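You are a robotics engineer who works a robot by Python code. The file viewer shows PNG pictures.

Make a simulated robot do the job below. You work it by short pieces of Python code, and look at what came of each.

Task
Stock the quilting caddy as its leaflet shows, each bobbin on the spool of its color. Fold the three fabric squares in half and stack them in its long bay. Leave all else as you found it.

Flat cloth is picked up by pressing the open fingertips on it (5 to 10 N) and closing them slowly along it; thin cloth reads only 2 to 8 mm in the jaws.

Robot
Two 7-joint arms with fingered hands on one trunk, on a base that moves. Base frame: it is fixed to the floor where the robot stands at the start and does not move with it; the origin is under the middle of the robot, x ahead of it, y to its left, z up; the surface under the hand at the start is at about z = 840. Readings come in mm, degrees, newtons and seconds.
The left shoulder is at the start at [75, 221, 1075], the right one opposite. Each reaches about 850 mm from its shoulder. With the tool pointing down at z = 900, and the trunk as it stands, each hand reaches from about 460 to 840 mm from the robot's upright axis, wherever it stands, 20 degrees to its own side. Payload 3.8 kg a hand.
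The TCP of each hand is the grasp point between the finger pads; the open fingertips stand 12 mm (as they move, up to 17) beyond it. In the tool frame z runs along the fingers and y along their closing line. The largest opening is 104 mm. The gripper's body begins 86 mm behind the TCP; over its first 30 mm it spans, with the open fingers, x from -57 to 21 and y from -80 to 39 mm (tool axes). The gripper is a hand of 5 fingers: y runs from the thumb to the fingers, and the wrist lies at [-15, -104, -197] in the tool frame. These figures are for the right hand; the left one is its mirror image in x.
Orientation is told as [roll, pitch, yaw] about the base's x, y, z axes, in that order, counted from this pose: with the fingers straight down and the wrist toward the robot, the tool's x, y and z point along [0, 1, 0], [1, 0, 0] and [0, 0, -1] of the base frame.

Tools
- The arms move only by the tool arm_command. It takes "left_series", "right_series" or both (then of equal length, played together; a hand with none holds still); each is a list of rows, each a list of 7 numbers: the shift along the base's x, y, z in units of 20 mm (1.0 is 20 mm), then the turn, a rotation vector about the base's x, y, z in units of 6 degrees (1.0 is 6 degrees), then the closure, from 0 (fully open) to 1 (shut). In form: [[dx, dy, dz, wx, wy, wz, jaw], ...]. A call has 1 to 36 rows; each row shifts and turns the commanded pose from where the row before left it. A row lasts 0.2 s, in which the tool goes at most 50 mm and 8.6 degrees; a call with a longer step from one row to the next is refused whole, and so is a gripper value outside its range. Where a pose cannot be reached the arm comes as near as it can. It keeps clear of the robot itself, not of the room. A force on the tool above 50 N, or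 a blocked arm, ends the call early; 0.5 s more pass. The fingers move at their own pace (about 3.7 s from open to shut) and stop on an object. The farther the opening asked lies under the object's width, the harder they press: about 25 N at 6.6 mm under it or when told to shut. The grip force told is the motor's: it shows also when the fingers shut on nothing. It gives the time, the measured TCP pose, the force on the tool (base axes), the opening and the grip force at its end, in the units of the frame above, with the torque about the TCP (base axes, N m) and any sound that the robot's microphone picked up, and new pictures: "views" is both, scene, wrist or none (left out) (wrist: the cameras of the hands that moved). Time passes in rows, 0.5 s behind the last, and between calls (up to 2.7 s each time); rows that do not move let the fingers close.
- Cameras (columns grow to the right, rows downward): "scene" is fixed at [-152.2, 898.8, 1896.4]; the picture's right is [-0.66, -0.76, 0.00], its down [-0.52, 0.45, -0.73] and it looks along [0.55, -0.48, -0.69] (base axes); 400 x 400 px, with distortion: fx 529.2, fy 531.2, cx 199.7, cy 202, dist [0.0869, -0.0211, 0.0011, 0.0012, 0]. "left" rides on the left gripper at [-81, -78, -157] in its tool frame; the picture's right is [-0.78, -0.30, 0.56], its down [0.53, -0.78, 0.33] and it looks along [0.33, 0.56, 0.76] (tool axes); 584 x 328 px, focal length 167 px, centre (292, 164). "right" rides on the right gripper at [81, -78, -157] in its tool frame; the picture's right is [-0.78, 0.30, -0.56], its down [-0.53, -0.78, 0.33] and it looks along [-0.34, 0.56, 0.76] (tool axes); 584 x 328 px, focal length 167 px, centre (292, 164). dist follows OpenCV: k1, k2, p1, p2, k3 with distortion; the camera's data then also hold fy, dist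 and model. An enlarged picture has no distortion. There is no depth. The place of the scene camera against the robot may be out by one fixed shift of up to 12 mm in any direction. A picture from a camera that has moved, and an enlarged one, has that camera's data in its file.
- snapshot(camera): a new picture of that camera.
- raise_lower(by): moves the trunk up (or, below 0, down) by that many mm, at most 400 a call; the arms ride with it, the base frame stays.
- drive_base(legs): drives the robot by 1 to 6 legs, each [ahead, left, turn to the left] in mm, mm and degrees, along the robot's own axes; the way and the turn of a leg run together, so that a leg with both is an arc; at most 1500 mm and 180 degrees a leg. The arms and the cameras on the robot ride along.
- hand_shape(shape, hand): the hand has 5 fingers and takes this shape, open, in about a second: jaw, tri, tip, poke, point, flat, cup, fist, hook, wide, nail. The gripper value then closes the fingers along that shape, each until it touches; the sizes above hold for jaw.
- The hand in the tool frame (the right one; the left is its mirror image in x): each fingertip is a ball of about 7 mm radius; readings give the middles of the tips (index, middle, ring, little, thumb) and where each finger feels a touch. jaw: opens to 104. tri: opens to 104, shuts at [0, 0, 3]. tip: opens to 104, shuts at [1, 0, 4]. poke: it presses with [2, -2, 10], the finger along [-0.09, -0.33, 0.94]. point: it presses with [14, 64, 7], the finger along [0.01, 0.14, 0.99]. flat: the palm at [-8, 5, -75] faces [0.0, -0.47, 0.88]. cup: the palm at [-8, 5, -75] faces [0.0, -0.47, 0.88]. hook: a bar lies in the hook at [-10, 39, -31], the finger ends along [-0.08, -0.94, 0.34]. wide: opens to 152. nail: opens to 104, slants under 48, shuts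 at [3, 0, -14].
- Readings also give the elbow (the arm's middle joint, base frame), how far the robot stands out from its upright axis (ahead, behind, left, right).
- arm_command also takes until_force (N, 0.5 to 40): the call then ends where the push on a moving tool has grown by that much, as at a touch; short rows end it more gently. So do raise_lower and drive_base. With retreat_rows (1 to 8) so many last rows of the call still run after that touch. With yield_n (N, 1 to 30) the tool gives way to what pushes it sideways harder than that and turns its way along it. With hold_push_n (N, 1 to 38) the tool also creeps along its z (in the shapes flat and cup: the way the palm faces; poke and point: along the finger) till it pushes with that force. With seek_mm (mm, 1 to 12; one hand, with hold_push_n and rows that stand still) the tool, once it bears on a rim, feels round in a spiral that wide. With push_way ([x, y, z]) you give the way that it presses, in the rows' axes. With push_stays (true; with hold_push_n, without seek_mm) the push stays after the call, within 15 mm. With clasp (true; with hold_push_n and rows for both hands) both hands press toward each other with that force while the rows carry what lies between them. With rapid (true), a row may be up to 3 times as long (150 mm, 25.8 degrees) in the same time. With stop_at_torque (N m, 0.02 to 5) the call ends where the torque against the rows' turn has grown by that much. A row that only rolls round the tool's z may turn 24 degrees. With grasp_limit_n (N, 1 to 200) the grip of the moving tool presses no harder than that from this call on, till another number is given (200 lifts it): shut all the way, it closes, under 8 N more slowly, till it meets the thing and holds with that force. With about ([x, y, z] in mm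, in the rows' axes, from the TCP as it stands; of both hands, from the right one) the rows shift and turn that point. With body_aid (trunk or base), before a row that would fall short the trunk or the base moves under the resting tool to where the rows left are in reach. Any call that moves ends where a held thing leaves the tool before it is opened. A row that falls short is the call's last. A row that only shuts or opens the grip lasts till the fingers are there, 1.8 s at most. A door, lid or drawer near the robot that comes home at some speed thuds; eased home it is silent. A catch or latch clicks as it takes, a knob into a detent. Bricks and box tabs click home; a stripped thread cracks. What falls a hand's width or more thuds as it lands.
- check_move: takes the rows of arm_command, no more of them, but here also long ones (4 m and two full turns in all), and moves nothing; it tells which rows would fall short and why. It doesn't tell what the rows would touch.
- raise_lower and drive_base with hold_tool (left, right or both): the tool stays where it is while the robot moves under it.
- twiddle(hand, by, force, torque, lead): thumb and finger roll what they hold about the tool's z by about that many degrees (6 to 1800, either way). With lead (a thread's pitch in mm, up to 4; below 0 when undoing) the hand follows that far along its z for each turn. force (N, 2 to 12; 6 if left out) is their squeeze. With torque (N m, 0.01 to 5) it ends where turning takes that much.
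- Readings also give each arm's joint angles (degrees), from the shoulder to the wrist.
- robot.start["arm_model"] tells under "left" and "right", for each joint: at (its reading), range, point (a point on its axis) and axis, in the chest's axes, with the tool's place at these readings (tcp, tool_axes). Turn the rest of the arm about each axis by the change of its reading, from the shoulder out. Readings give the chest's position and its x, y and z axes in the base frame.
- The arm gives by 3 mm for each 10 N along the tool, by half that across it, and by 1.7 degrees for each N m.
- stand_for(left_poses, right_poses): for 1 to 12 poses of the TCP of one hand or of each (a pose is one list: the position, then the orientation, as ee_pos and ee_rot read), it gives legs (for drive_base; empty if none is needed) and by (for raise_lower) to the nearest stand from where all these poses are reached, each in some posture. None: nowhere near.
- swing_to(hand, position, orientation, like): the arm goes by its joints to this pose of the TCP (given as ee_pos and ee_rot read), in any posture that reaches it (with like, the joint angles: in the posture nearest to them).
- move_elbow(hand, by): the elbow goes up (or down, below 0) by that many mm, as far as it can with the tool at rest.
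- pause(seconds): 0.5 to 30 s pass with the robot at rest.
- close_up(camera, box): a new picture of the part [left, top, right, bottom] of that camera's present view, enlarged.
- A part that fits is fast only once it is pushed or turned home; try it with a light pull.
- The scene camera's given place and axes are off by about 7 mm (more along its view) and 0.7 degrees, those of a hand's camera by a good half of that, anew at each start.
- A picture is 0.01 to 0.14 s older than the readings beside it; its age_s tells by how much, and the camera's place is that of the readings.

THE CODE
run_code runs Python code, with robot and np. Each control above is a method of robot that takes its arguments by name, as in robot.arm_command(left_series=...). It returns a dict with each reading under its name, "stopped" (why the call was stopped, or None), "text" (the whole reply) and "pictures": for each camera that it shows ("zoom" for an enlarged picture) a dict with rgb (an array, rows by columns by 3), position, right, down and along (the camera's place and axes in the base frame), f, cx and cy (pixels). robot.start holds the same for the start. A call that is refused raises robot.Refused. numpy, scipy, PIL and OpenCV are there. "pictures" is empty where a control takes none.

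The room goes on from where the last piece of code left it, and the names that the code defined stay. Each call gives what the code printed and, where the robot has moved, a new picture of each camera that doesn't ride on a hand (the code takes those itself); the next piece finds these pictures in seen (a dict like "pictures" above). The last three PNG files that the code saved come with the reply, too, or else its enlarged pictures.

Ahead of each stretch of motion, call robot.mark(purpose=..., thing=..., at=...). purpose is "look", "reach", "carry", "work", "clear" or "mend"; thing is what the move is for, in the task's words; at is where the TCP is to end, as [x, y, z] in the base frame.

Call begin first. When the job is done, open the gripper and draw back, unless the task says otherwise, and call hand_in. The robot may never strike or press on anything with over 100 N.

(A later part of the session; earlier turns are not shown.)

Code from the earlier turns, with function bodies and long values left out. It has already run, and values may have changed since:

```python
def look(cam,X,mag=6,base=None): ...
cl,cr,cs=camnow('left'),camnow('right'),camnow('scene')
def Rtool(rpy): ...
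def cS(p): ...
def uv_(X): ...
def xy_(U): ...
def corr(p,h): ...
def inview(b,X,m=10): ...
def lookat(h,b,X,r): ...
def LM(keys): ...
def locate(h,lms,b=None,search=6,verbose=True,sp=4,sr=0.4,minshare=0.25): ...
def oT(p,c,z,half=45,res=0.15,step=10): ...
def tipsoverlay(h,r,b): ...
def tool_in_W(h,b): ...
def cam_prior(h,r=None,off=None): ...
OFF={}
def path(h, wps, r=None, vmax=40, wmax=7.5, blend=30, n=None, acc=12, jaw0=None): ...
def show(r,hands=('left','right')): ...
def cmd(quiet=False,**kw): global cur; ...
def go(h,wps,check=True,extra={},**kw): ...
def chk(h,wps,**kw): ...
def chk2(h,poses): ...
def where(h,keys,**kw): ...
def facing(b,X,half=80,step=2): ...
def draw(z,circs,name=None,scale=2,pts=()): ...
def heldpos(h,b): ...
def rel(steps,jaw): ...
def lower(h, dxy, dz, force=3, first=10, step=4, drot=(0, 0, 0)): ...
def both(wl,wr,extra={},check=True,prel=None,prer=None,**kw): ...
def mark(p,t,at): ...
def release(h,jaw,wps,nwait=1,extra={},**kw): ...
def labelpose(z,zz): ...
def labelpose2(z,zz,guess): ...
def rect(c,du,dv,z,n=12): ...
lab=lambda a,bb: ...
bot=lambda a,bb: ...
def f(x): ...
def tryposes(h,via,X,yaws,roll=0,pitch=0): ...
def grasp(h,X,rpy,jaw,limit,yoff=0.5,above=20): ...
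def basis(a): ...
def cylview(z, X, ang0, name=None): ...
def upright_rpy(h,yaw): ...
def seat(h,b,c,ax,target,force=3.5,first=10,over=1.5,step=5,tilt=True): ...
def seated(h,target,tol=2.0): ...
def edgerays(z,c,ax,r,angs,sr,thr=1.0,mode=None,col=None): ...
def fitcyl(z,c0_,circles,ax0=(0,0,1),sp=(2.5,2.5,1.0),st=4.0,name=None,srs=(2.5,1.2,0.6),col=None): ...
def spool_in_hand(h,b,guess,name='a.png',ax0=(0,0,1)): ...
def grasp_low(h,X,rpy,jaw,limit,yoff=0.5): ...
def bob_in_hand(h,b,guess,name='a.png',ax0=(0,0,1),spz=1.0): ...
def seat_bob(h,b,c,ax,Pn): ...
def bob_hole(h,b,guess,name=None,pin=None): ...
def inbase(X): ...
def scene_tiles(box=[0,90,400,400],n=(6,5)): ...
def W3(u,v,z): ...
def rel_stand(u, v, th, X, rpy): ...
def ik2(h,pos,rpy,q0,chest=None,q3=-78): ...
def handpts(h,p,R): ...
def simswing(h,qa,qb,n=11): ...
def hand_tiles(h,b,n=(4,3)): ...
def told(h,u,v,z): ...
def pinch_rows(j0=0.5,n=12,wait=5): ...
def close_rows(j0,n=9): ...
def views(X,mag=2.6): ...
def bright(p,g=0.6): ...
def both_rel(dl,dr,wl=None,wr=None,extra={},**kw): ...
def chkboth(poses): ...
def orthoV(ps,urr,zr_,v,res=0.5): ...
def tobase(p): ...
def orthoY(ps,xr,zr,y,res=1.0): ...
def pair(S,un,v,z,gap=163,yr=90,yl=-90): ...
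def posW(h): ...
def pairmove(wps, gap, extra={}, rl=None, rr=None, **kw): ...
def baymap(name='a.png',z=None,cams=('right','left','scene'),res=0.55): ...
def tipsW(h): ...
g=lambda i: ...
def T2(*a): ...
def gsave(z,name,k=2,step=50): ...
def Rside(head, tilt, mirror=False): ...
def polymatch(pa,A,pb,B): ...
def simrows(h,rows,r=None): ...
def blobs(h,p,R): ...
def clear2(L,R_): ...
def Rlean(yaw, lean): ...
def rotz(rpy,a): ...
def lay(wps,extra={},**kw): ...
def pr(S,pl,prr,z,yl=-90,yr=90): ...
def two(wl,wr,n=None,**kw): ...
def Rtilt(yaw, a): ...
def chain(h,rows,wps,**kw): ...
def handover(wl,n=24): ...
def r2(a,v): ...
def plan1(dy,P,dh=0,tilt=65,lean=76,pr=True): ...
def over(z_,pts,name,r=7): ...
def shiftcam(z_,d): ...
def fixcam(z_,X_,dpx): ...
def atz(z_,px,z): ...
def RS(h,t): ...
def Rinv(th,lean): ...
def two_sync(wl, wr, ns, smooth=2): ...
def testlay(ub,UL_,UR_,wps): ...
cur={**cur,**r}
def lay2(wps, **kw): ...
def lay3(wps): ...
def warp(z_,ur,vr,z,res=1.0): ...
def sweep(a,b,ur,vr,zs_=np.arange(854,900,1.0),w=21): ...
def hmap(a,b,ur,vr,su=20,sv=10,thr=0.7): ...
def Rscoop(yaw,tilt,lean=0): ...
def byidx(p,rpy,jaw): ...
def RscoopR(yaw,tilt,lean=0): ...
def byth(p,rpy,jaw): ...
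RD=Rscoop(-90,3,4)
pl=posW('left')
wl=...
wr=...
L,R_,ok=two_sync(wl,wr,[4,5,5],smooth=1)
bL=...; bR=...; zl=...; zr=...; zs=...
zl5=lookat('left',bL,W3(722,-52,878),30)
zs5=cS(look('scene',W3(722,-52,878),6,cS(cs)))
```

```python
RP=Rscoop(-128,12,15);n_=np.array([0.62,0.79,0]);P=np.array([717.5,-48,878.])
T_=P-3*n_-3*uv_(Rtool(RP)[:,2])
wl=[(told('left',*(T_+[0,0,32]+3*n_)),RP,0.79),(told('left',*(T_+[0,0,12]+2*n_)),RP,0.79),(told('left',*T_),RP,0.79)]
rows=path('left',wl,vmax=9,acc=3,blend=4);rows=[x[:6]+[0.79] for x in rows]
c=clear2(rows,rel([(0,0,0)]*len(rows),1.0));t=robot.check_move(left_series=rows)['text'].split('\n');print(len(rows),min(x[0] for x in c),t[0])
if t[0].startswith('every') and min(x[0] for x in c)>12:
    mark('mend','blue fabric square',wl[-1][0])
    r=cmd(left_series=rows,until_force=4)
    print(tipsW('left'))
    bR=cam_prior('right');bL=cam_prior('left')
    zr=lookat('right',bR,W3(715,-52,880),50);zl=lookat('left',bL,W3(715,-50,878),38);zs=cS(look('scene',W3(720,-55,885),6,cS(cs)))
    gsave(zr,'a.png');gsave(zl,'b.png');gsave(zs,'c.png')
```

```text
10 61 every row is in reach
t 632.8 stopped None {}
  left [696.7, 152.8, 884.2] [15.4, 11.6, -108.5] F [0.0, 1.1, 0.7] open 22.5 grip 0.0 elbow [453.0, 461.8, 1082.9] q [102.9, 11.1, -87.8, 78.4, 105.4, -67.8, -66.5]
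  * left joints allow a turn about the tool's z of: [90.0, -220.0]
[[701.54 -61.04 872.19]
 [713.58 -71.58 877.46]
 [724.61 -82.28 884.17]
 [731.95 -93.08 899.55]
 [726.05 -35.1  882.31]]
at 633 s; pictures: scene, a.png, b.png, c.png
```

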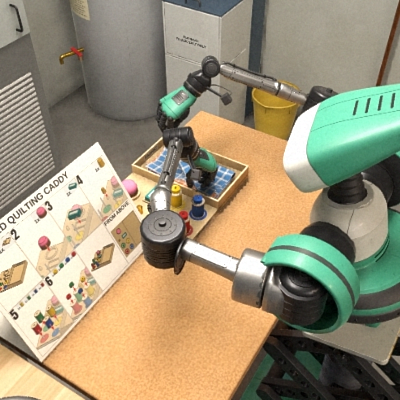

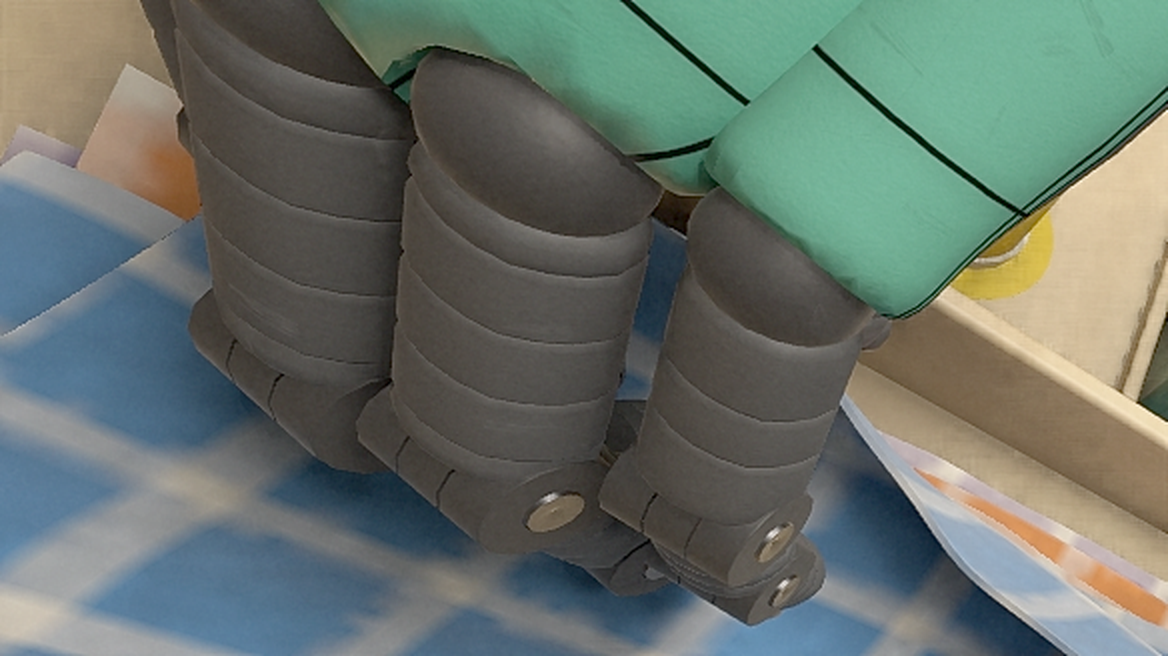

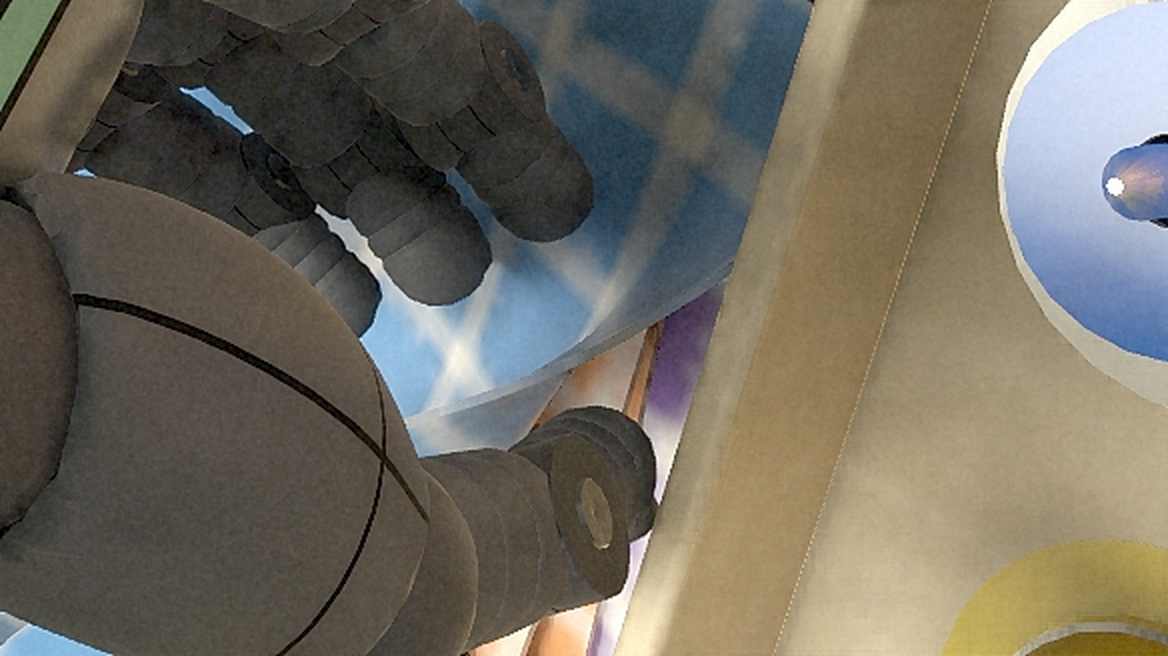

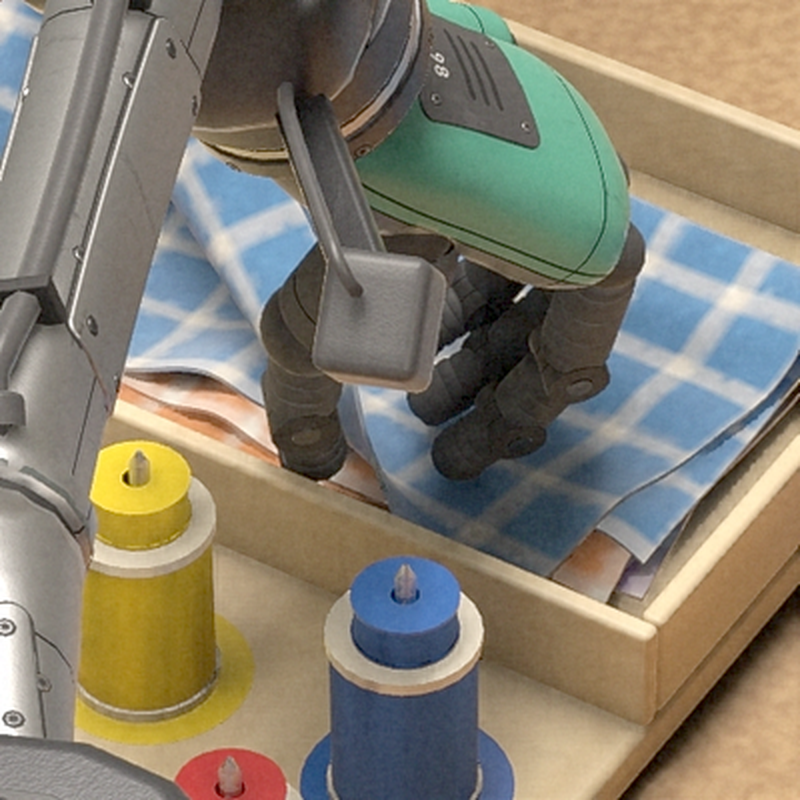

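```python
s_=xy_(np.r_[1.5*n_[:2],-1.5])/2
rows=rel([s_,s_,(0,0,0),(0,0,0)],1.0)
rows=chain('left',rows,[(told('left',708,-72,912),Rscoop(-112,8,12),1.0)],vmax=9,acc=3)
mark('mend','blue fabric square',W3(708,-72,912))
r=cmd(left_series=rows,grasp_limit_n=14)
print(cur['left_fingertips'],cur['right_ft_force'])
bR=cam_prior('right');bL=cam_prior('left')
zr=lookat('right',bR,W3(750,-90,890),120);zl=lookat('left',bL,W3(690,-70,890),60);zs=cS(look('scene',W3(720,-75,895),5,cS(cs)))
gsave(zr,'a.png');gsave(zl,'b.png');gsave(zs,'c.png')
```

```text
t 635.6 stopped None {}
  left [695.7, 129.7, 913.8] [12.2, 7.7, -94.3] F [0.5, 1.2, 0.4] open 0.0 grip 13.8 elbow [455.0, 454.0, 1101.1] q [106.5, 9.4, -87.8, 78.7, 105.5, -64.6, -48.1]
  * left joints allow a turn about the tool's z of: [60.0, -170.0]
[[-5.1, 1.8, 4.3], [10.6, 3.0, 4.1], [27.5, -0.5, 0.1], [43.0, 0.8, -12.8], [0.8, -9.6, 4.2]] [0.1, 0.0, 0.0]
at 636 s; pictures: scene, a.png, b.png, c.png
```

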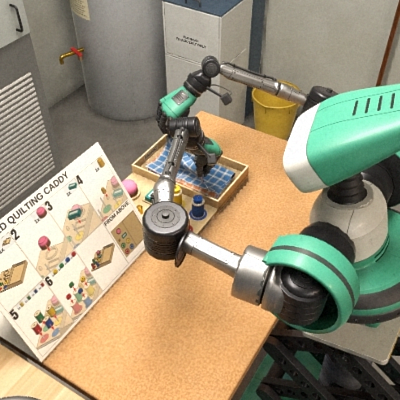

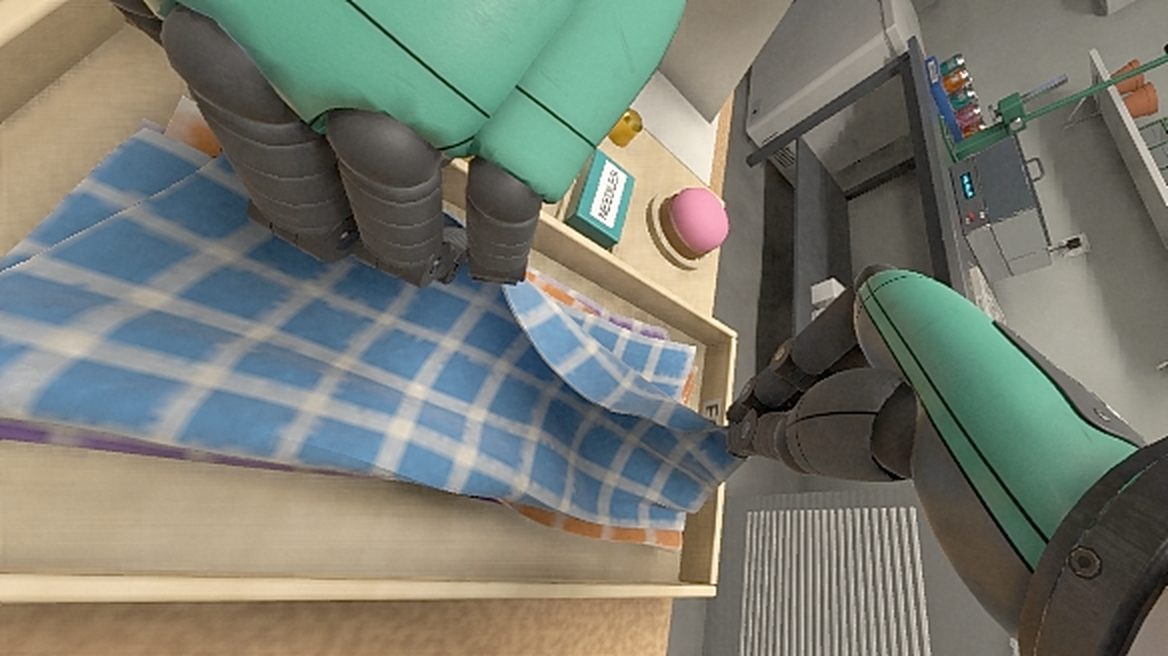

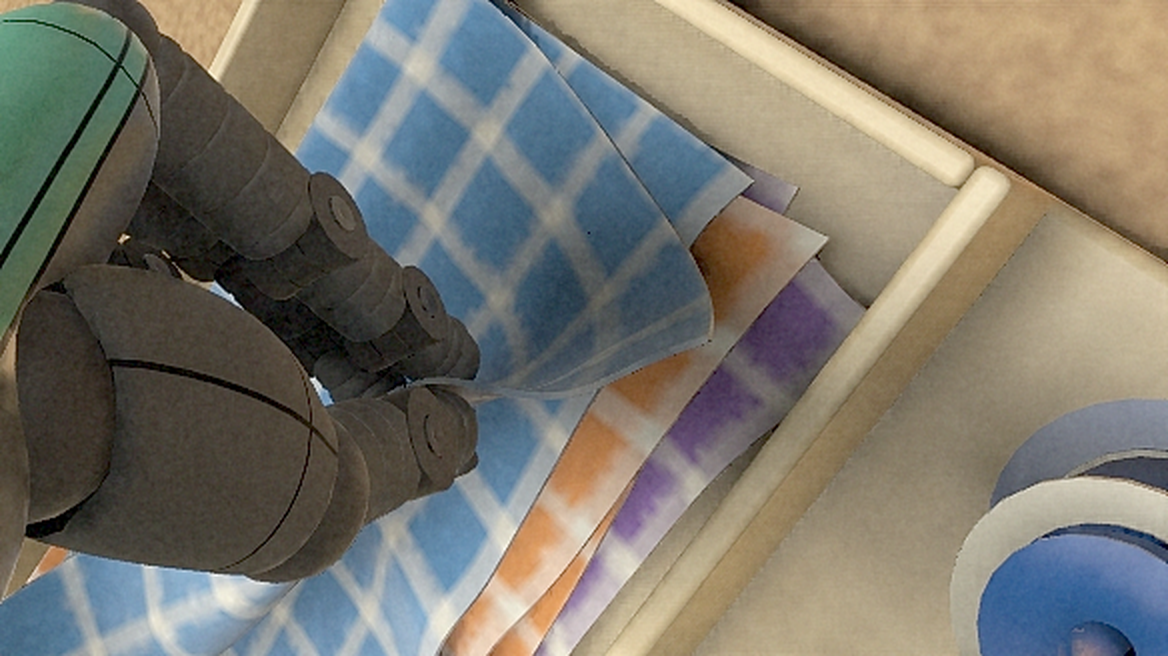

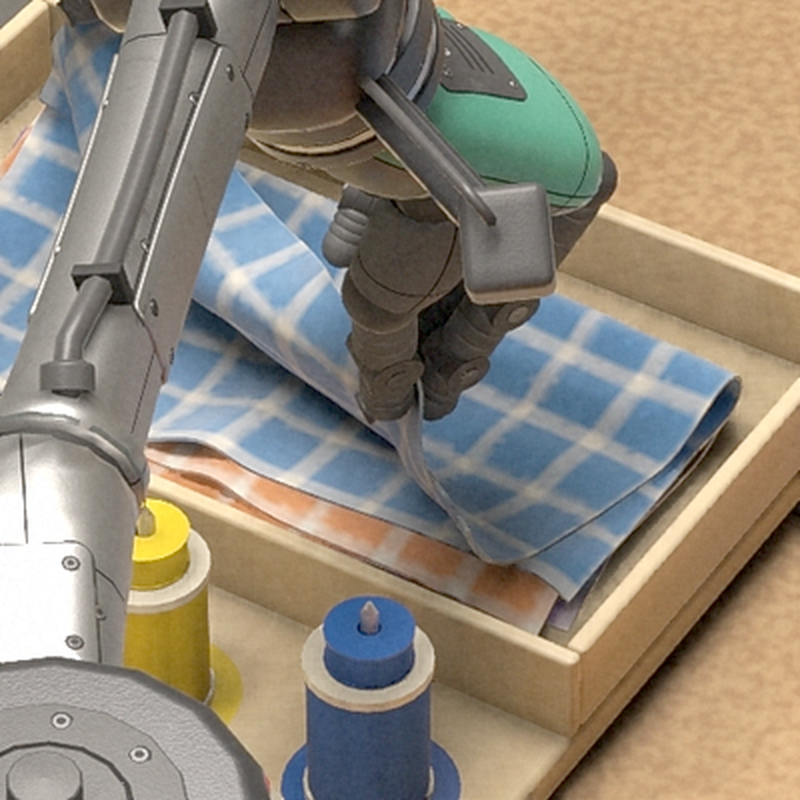

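```python
UC=791.5;GAP=176
wl,wr=lay3([(-128,-135,960,972,5,14,-6),(-175,-166,988,985,3,13,2),(-192,-180,972,968,2,13,3),(-190,-178,958,955,2,13,3)])
L,R_,ok=two_sync(wl,wr,[6,5,3,2],smooth=1)
if ok and min(x[0] for x in clear2(L,R_))>12:
    mark('mend','blue fabric square',W3(703,-190,958))
    r=cmd(left_series=L,right_series=R_)
    print(posW('left'),posW('right'))
    bR=cam_prior('right');bL=cam_prior('left')
    X=W3(775,-120,890)
    zr=lookat('right',bR,X,160);zl=lookat('left',bL,W3(720,-130,890),120);zs=cS(look('scene',W3(760,-110,895),4,cS(cs)))
    gsave(zr,'a.png');gsave(zl,'b.png');gsave(zs,'c.png')
```

```text
18 clear [54, 49, 39, 31, 27, 27, 26, 26, 25, 26] gap [163, 164, 167, 173, 177, 176, 176, 177, 177, 177] every row is in reach
t 639.8 stopped None {}
  left [725.9, 16.0, 960.1] [1.9, 0.2, -70.9] F [0.5, 0.8, 0.8] open 0.0 grip 13.9 elbow [470.1, 351.0, 1122.9] q [111.4, -11.0, -87.3, 55.2, 108.4, -60.7, -23.4]
  right [894.2, 70.8, 956.0] [-13.1, -0.1, 107.9] F [-0.2, -0.2, 0.2] open 0.0 grip 17.5 elbow [589.0, -125.9, 1076.0] q [98.7, 32.2, -59.6, 41.3, 102.2, -90.2, -86.2]
  * left joints allow a turn about the tool's z of: [20.0, -80.0]
  * right joints allow a turn about the tool's z of: [90.0, -10.0]
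[ 704.41 -189.87  957.41] [ 878.37 -178.39  955.09]
at 640 s; pictures: scene, a.png, b.png, c.png
```

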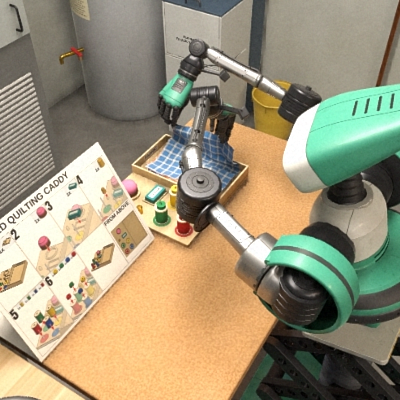

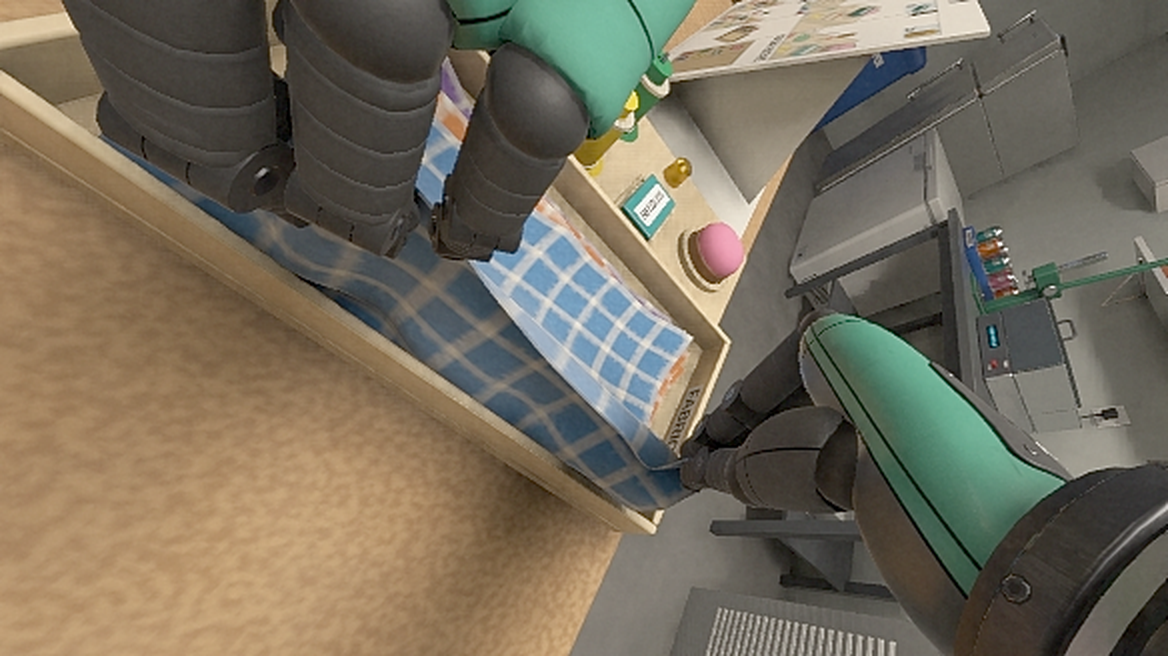

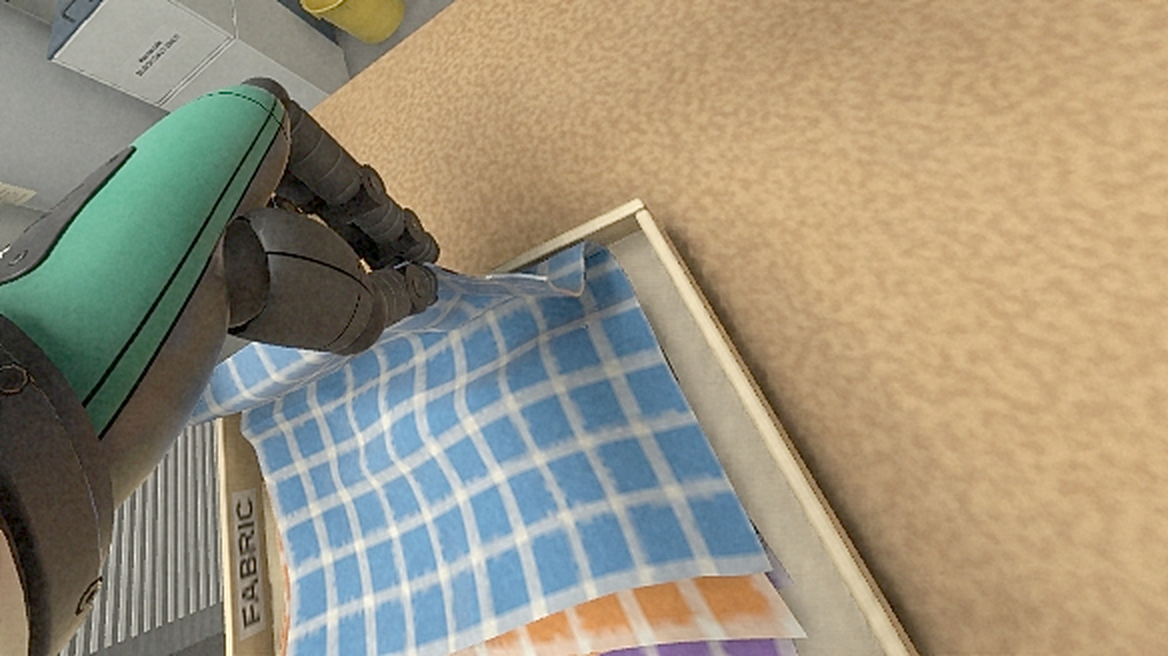

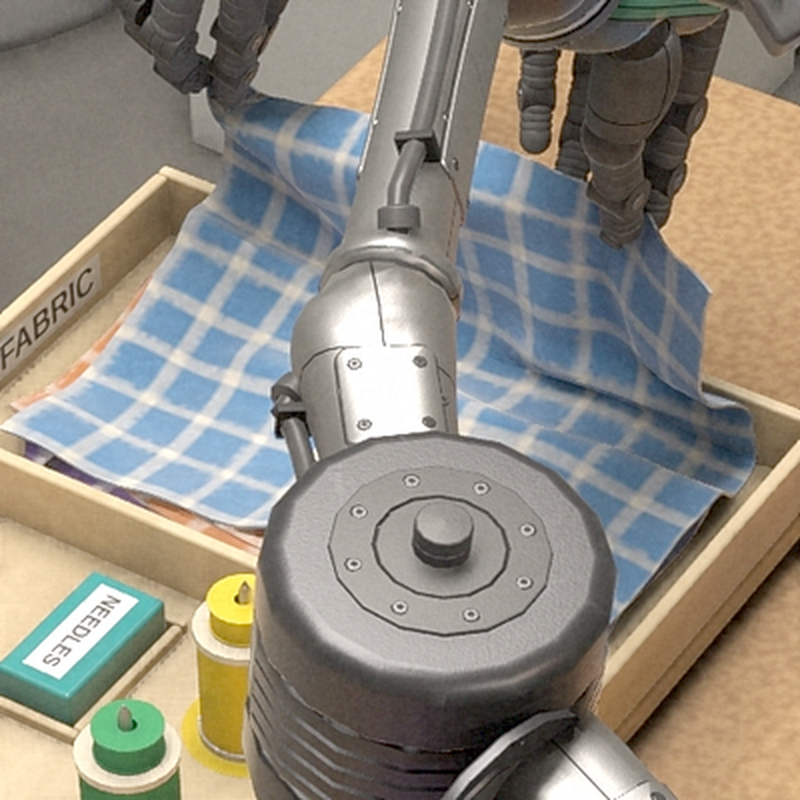

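```python
print('near hem',[atz(zl,p,861) for p in((773,570),(700,574),(640,585),(575,607),(520,628))])
print('far');T2((zr,693,338),(zs,1,428));print([atz(zr,p,z) for p,z in(((640,305),866),((590,250),863),((545,212),863))],atz(zr,(732,340),883))
print('near flap corner');T2((zl,552,281),(zs,711,293));T2((zl,584,292),(zs,700,398))
```

```text
near hem [array([650.2, -60.3, 861. ]), array([675. , -62.7, 861. ]), array([698.9, -62.7, 861. ]), array([729.1, -59.4, 861. ]), array([757.4, -55.6, 861. ])]
far
[893.3  -40.53 872.37] ([0.22568661113655142, 0.22568661113638594],)
[array([842.3, -52.5, 866. ]), array([790.9, -48.1, 863. ]), array([755.2, -54. , 863. ])] [923.2 -17.1 883. ]
near flap corner
[ 658.89 -160.97  952.06] ([2.1179470644098535, 2.1179470644095777],)
[ 662.96 -165.21  898.74] ([2.403363110752374, 2.4033631107523252],)
at 640 s; pictures: none, as the robot has not moved
```

```python
def lay4(wps):
    wl=[];wr=[]
    for vl,vr,zl_,zr_,tl in wps:
        g_=np.sqrt(GAP**2-(vl-vr)**2)
        wl.append((told('left',UC-g_/2,vl,zl_),Rscoop(-86,tl,2),1.0));wr.append((told('right',UC+g_/2,vr,zr_),RscoopR(92,tl,9),1.0))
    return wl,wr
UC=791.5;GAP=179
wl,wr=lay4([(-160,-150,950,950,2),(-130,-120,925,927,6),(-102,-91,901,904,10),(-84,-71,886,891,12),(-77,-64,879,885,12)])
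L,R_,ok=two(wl,wr,vmax=11,acc=3,blend=8)
if ok and min(x[0] for x in clear2(L,R_))>12:
    mark('work','blue fabric square',W3(702,-77,879))
    r=cmd(left_series=L,right_series=R_)
    print(posW('left'),posW('right'))
    bR=cam_prior('right');bL=cam_prior('left')
    zr=lookat('right',bR,W3(790,-100,875),130);zl=lookat('left',bL,W3(700,-90,875),85);zs=cS(look('scene',W3(775,-100,880),4,cS(cs)))
    gsave(zr,'a.png');gsave(zl,'b.png');gsave(zs,'c.png')
```

```text
17 clear 24 gap 175 180 every row is in reach
t 643.8 stopped None {}
  left [691.5, 124.2, 883.0] [2.2, 11.7, -68.9] F [0.4, 0.4, 0.7] open 0.0 grip 14.2 elbow [460.8, 434.0, 1111.1] q [109.3, 5.3, -95.2, 76.1, 102.5, -62.2, -16.8]
  right [864.3, 181.9, 887.1] [-9.0, -11.8, 110.3] F [-0.1, -0.4, 0.1] open 0.0 grip 17.9 elbow [592.1, -74.9, 1037.1] q [90.8, 21.8, -58.2, 36.1, 109.1, -83.1, -87.2]
  * left joints allow a turn about the tool's z of: [50.0, -120.0]
  * right joints allow a turn about the tool's z of: [110.0, 0.0]
[701.68 -76.37 880.31] [880.77 -63.36 886.19]
at 644 s; pictures: scene, a.png, b.png, c.png
```

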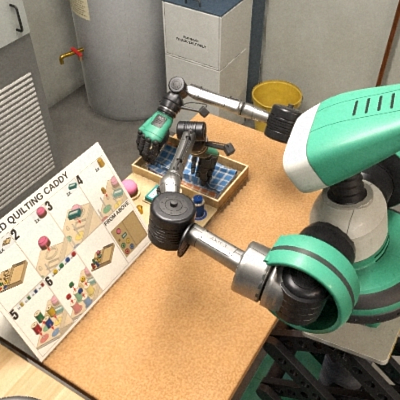

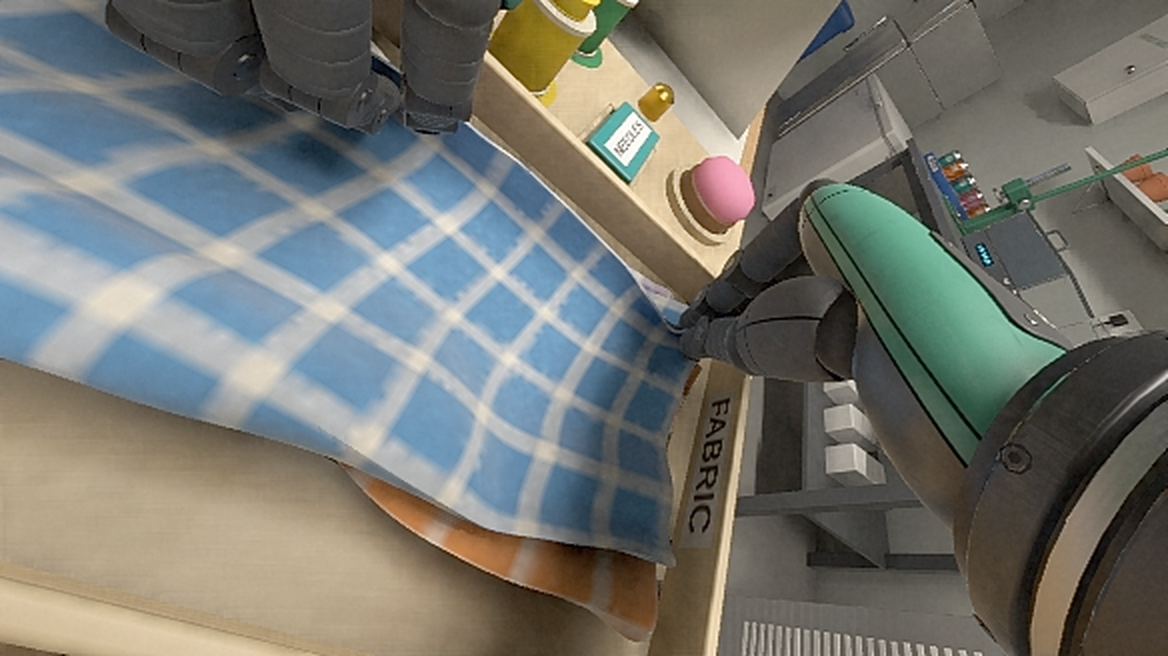

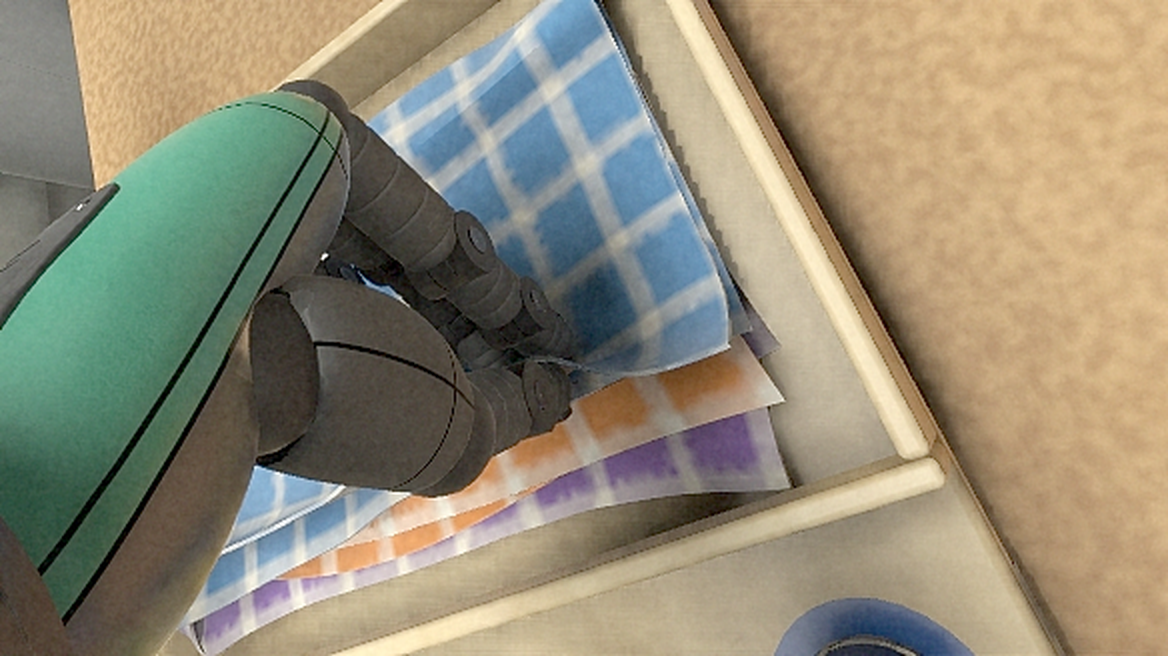

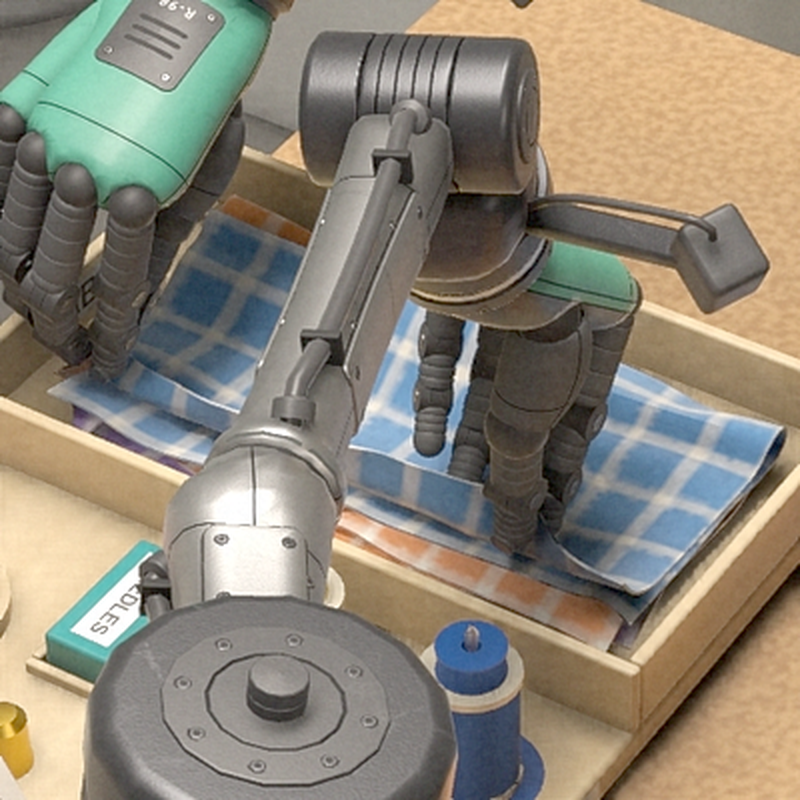

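```python
ax=xy_([1,0,0])
st=[(0,5,1,2),(0,7,1.5,2),(0,7,2,2),(0,5,4,1),(0,2,8,0),(0,0,14,0),(0,-3,16,0),(0,-4,14,0),(0,-3,7,0)]
rows=rel([(0,0,0)],0.8)+rel([np.r_[xy_(s[:3]),ax*s[3]] for s in st],0.8)
c=clear2(rows,rows);t=robot.check_move(left_series=rows,right_series=rows)['text'].split('\n');print(min(x[0] for x in c),t[0])
for h in('left','right'):
    m=1 if h=='right' else -1
    print(h,[uv_(p+OFF[h]+R@np.array([6*m,18,4] if h=='right' else [0,-18,3])).round().tolist() for p,R in simrows(h,rows)[1:7]])
if t[0].startswith('every') and min(x[0] for x in c)>10:
    mark('clear','blue fabric square',W3(702,-60,948))
    r=cmd(left_series=rows,right_series=rows)
    bR=cam_prior('right');bL=cam_prior('left')
    zr=lookat('right',bR,W3(790,-100,875),140);zl=lookat('left',bL,W3(720,-90,875),110);zs=cS(look('scene',W3(775,-100,880),4,cS(cs)))
    gsave(zr,'a.png');gsave(zl,'b.png');gsave(zs,'c.png')
```

```text
43 every row is in reach
left [[700.0, -58.0, 881.0], [700.0, -53.0, 883.0], [700.0, -46.0, 885.0], [700.0, -39.0, 887.0], [700.0, -34.0, 892.0], [700.0, -32.0, 900.0]]
right [[874.0, -45.0, 885.0], [874.0, -40.0, 887.0], [874.0, -33.0, 889.0], [874.0, -26.0, 891.0], [874.0, -21.0, 896.0], [874.0, -19.0, 904.0]]
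t 646.9 stopped None {}
  left [687.0, 139.1, 950.4] [2.5, 19.0, -68.7] F [0.3, 0.5, 0.4] open 20.7 grip 0.0 elbow [458.0, 416.0, 1149.0] q [116.5, 2.1, -92.5, 70.7, 106.8, -74.8, -17.6]
  right [859.5, 197.2, 954.1] [-9.8, -19.0, 110.5] F [-0.1, -0.1, 0.3] open 21.3 grip 0.1 elbow [593.0, -74.0, 1053.8] q [93.6, 21.5, -52.8, 36.4, 111.8, -85.7, -83.6]
  * left joints allow a turn about the tool's z of: [40.0, -120.0]
  * right joints allow a turn about the tool's z of: [100.0, 0.0]
at 647 s; pictures: scene, a.png, b.png, c.png
```

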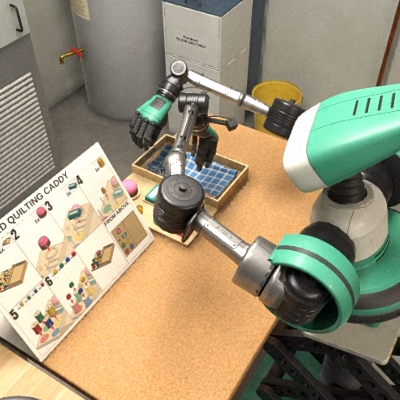

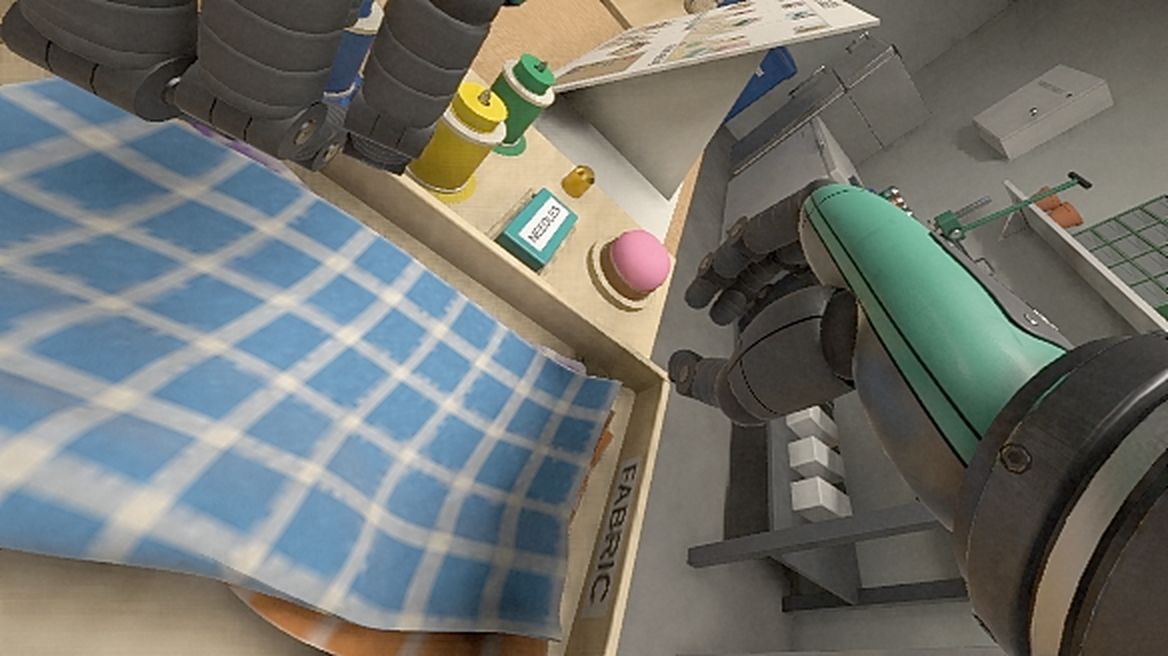

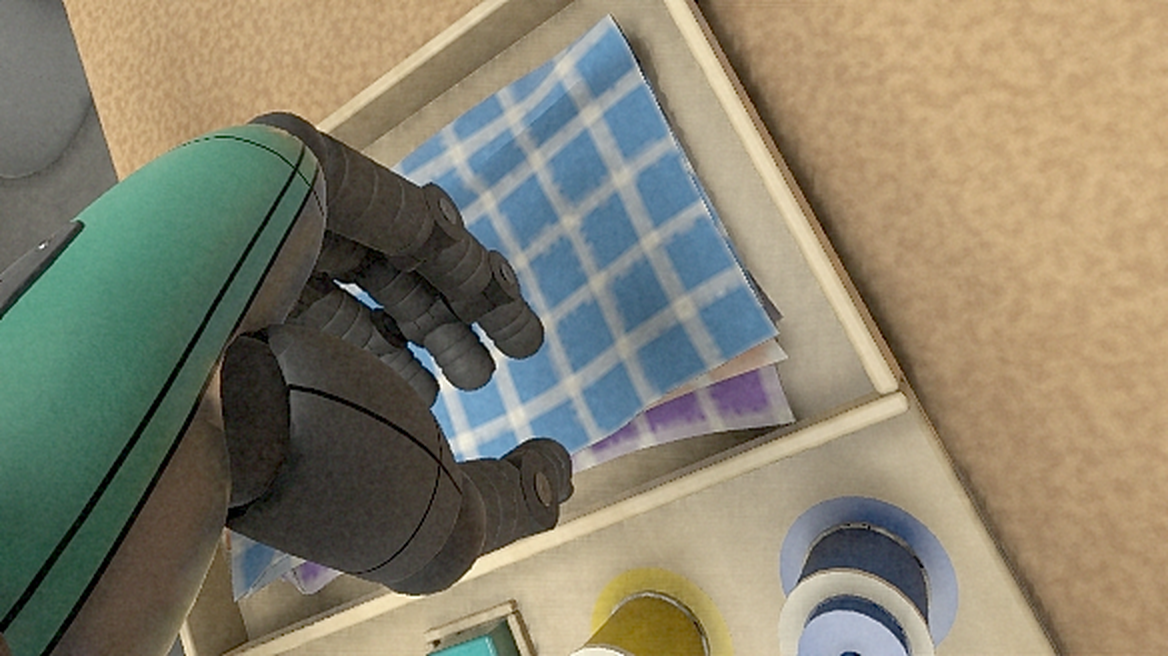

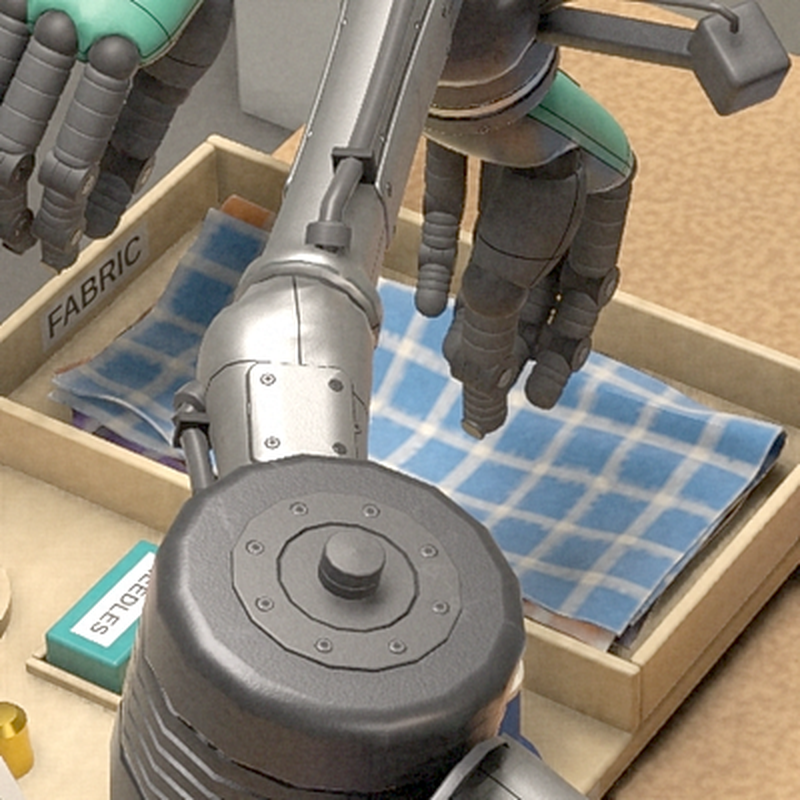

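```python
print('top near corner');T2((zl,779,335),(zs,622,637));print(atz(zl,(779,335),863))
print('near fold');T2((zl,611,15),(zs,785,428))
print('far top corner');T2((zr,620,382),(zs,52,379));print('far bottom',atz(zs,(48,394),871))
print('far fold');T2((zr,560,638),(zs,210,208))
print('edge',[atz(zr,p,z) for p,z in(((180,120),863),((290,178),863),((400,252),864),((500,322),867),((570,365),870))])
print('R-S');hmap(zr,zs,(650,890),(-170,-40))
zz=lookat('right',bR,W3(850,-150,875),70);gsave(zz,'a.png');zz=lookat('left',bL,W3(660,-130,875),55);gsave(zz,'b.png');gsave(cS(look('scene',W3(680,-120,875),6,cS(cs))),'c.png')
```

```text
top near corner
[650.16 -49.83 862.21] ([0.0567904453047743, 0.05679044530462736],)
[650.  -49.8 863. ]
near fold
[ 648.86 -167.81  874.37] ([1.142790093981302, 1.1427900939810542],)
far top corner
[891.2  -41.47 880.66] ([0.7156156070806393, 0.7156156070807004],)
far bottom [895.6 -42.9 871. ]
far fold
[ 896.16 -151.72  886.78] ([0.08178523691827251, 0.08178523691814753],)
edge [array([677.7, -45.5, 863. ]), array([712.5, -39.6, 863. ]), array([762.2, -40.3, 864. ]), array([818.1, -43.6, 867. ]), array([862.2, -43.6, 870. ])]
R-S
   v  -40  -50  -60  -70  -80  -90 -100 -110 -120 -130 -140 -150 -160 -170
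 890  873  873  869  868  867  868  866  866  875  877  883    .    .    .
 870  863    .    .  865  865    .    .  889  890  896    .    .    .    .
 850  862    .    .    .    .    .    .    .    .    .    .    .    .    .
 830    .    .    .    .    .    .    .    .    .    .    .    .    .    .
 810    .    .    .    .    .    .    .    .    .    .    .  883  879    .
 790    .    .    .    .    .    .    .  861    .    .    .    .    .    .
 770    .    .    .    .  893  859  860  862    .    .    .    .    .    .
 750    .  891  890    .    .  859  860    .    .    .    .    .    .    .
 730    .  890  889    .    .  860  861  863    .    .    .    .    .    .
 710    .    .    .    .  860  861    .    .    .    .    .    .    .    .
 690    .  864  862  862  861    .  861    .    .    .    .    .    .    .
 670    .  860  861    .  862    .    .    .    .    .    .    .    .    .
 650    .    .    .    .    .    .    .    .    .    .    .    .    .    .
at 647 s; pictures: a.png, b.png, c.png
```

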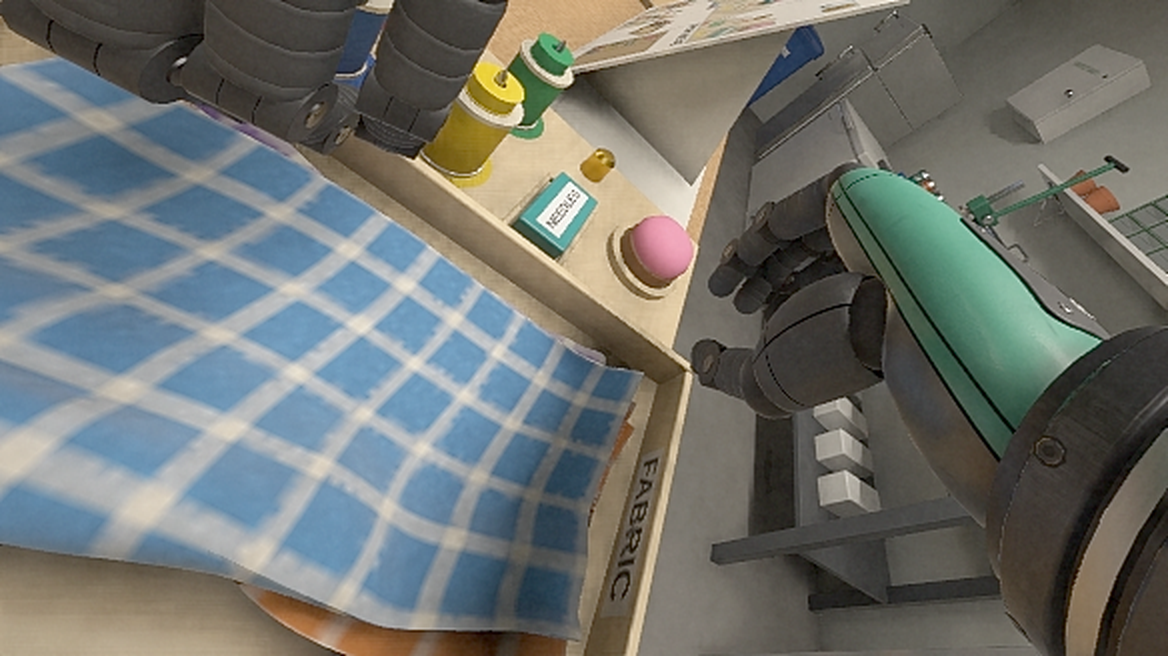

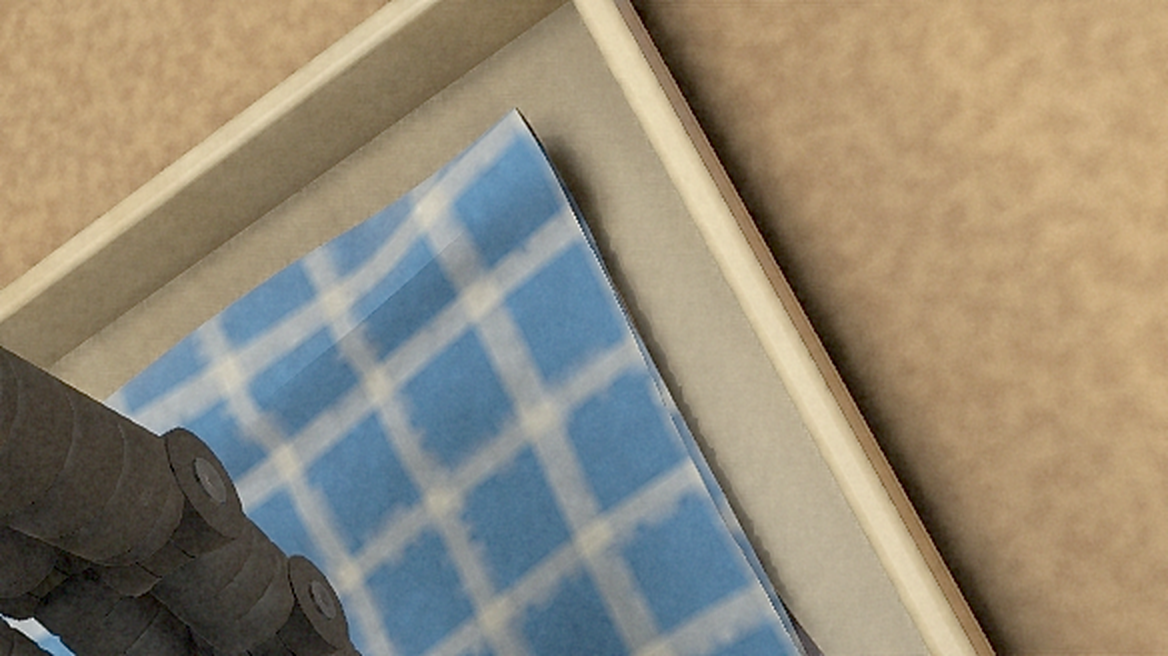

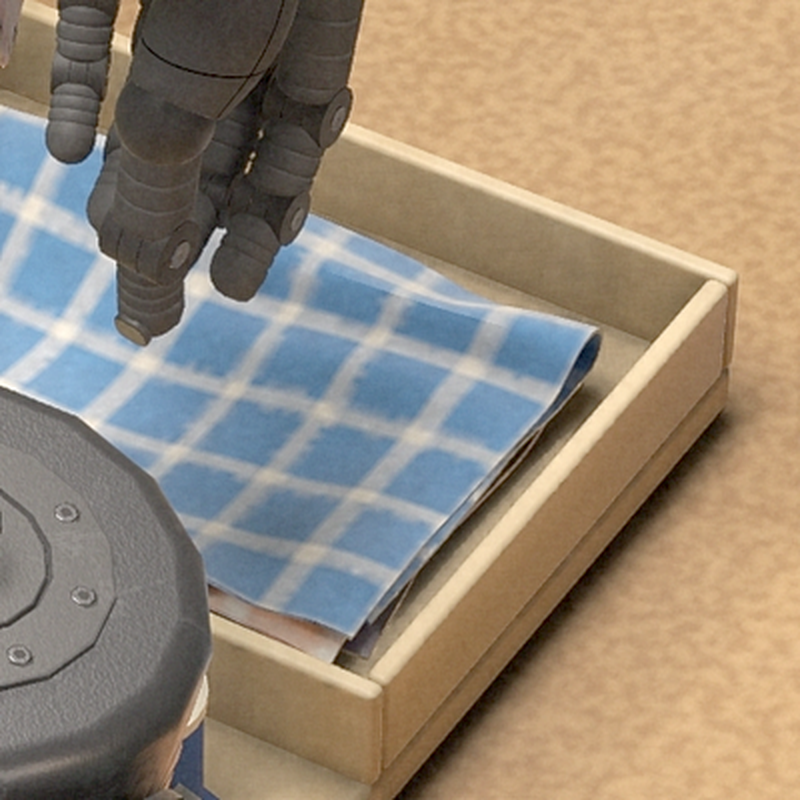

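```python
wl=[(told('left',680,-30,1010),Rscoop(-85,10,2),0.6),(told('left',560,130,1030),Rlean(-65,3),0.2),(told('left',520,290,1010),Rlean(-60,0),0.0)]
wr=[(told('right',850,-80,1005),RscoopR(88,10,9),0.6),(told('right',720,-220,1030),Rlean(70,8),0.2),(told('right',590,-270,1020),Rlean(50,5),0.0)]
L,R_,ok=two(wl,wr,vmax=30,acc=7,blend=30)
if ok and min(x[0] for x in clear2(L,R_))>15:
    mark('clear','quilting caddy',W3(520,290,1010))
    r=cmd(left_series=L,right_series=R_)
    r=robot.pause(seconds=2);cur={**cur,**r}
    bR=cam_prior('right');bL=cam_prior('left')
    zr=lookat('right',bR,W3(775,-60,875),190);zl=lookat('left',bL,W3(775,-20,875),190);zs=cS(look('scene',W3(770,-30,880),2.8,cS(cs)))
    gsave(zr,'a.png');gsave(zl,'b.png');gsave(zs,'c.png')
```

```text
19 clear 42 gap 177 565 every row is in reach
t 651.1 stopped None {}
  left [414.3, 425.3, 1012.6] [0.3, -0.1, -43.9] F [0.1, 0.8, 0.5] open 98.1 grip 0.0 elbow [73.0, 629.2, 1076.1] q [123.0, 101.0, -78.4, 141.7, 122.4, -76.0, -14.4]
  right [642.8, -97.8, 1020.7] [-3.7, -3.3, 66.3] F [0.1, -0.5, 0.3] open 100.5 grip 0.1 elbow [323.9, -359.7, 1116.1] q [86.2, 107.6, -52.2, 122.4, 124.8, -69.4, -33.6]
  * left joints allow a turn about the tool's z of: [180.0, 0.0]
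  * right joints allow a turn about the tool's z of: [100.0, -80.0]
at 653 s; pictures: scene, a.png, b.png, c.png
```

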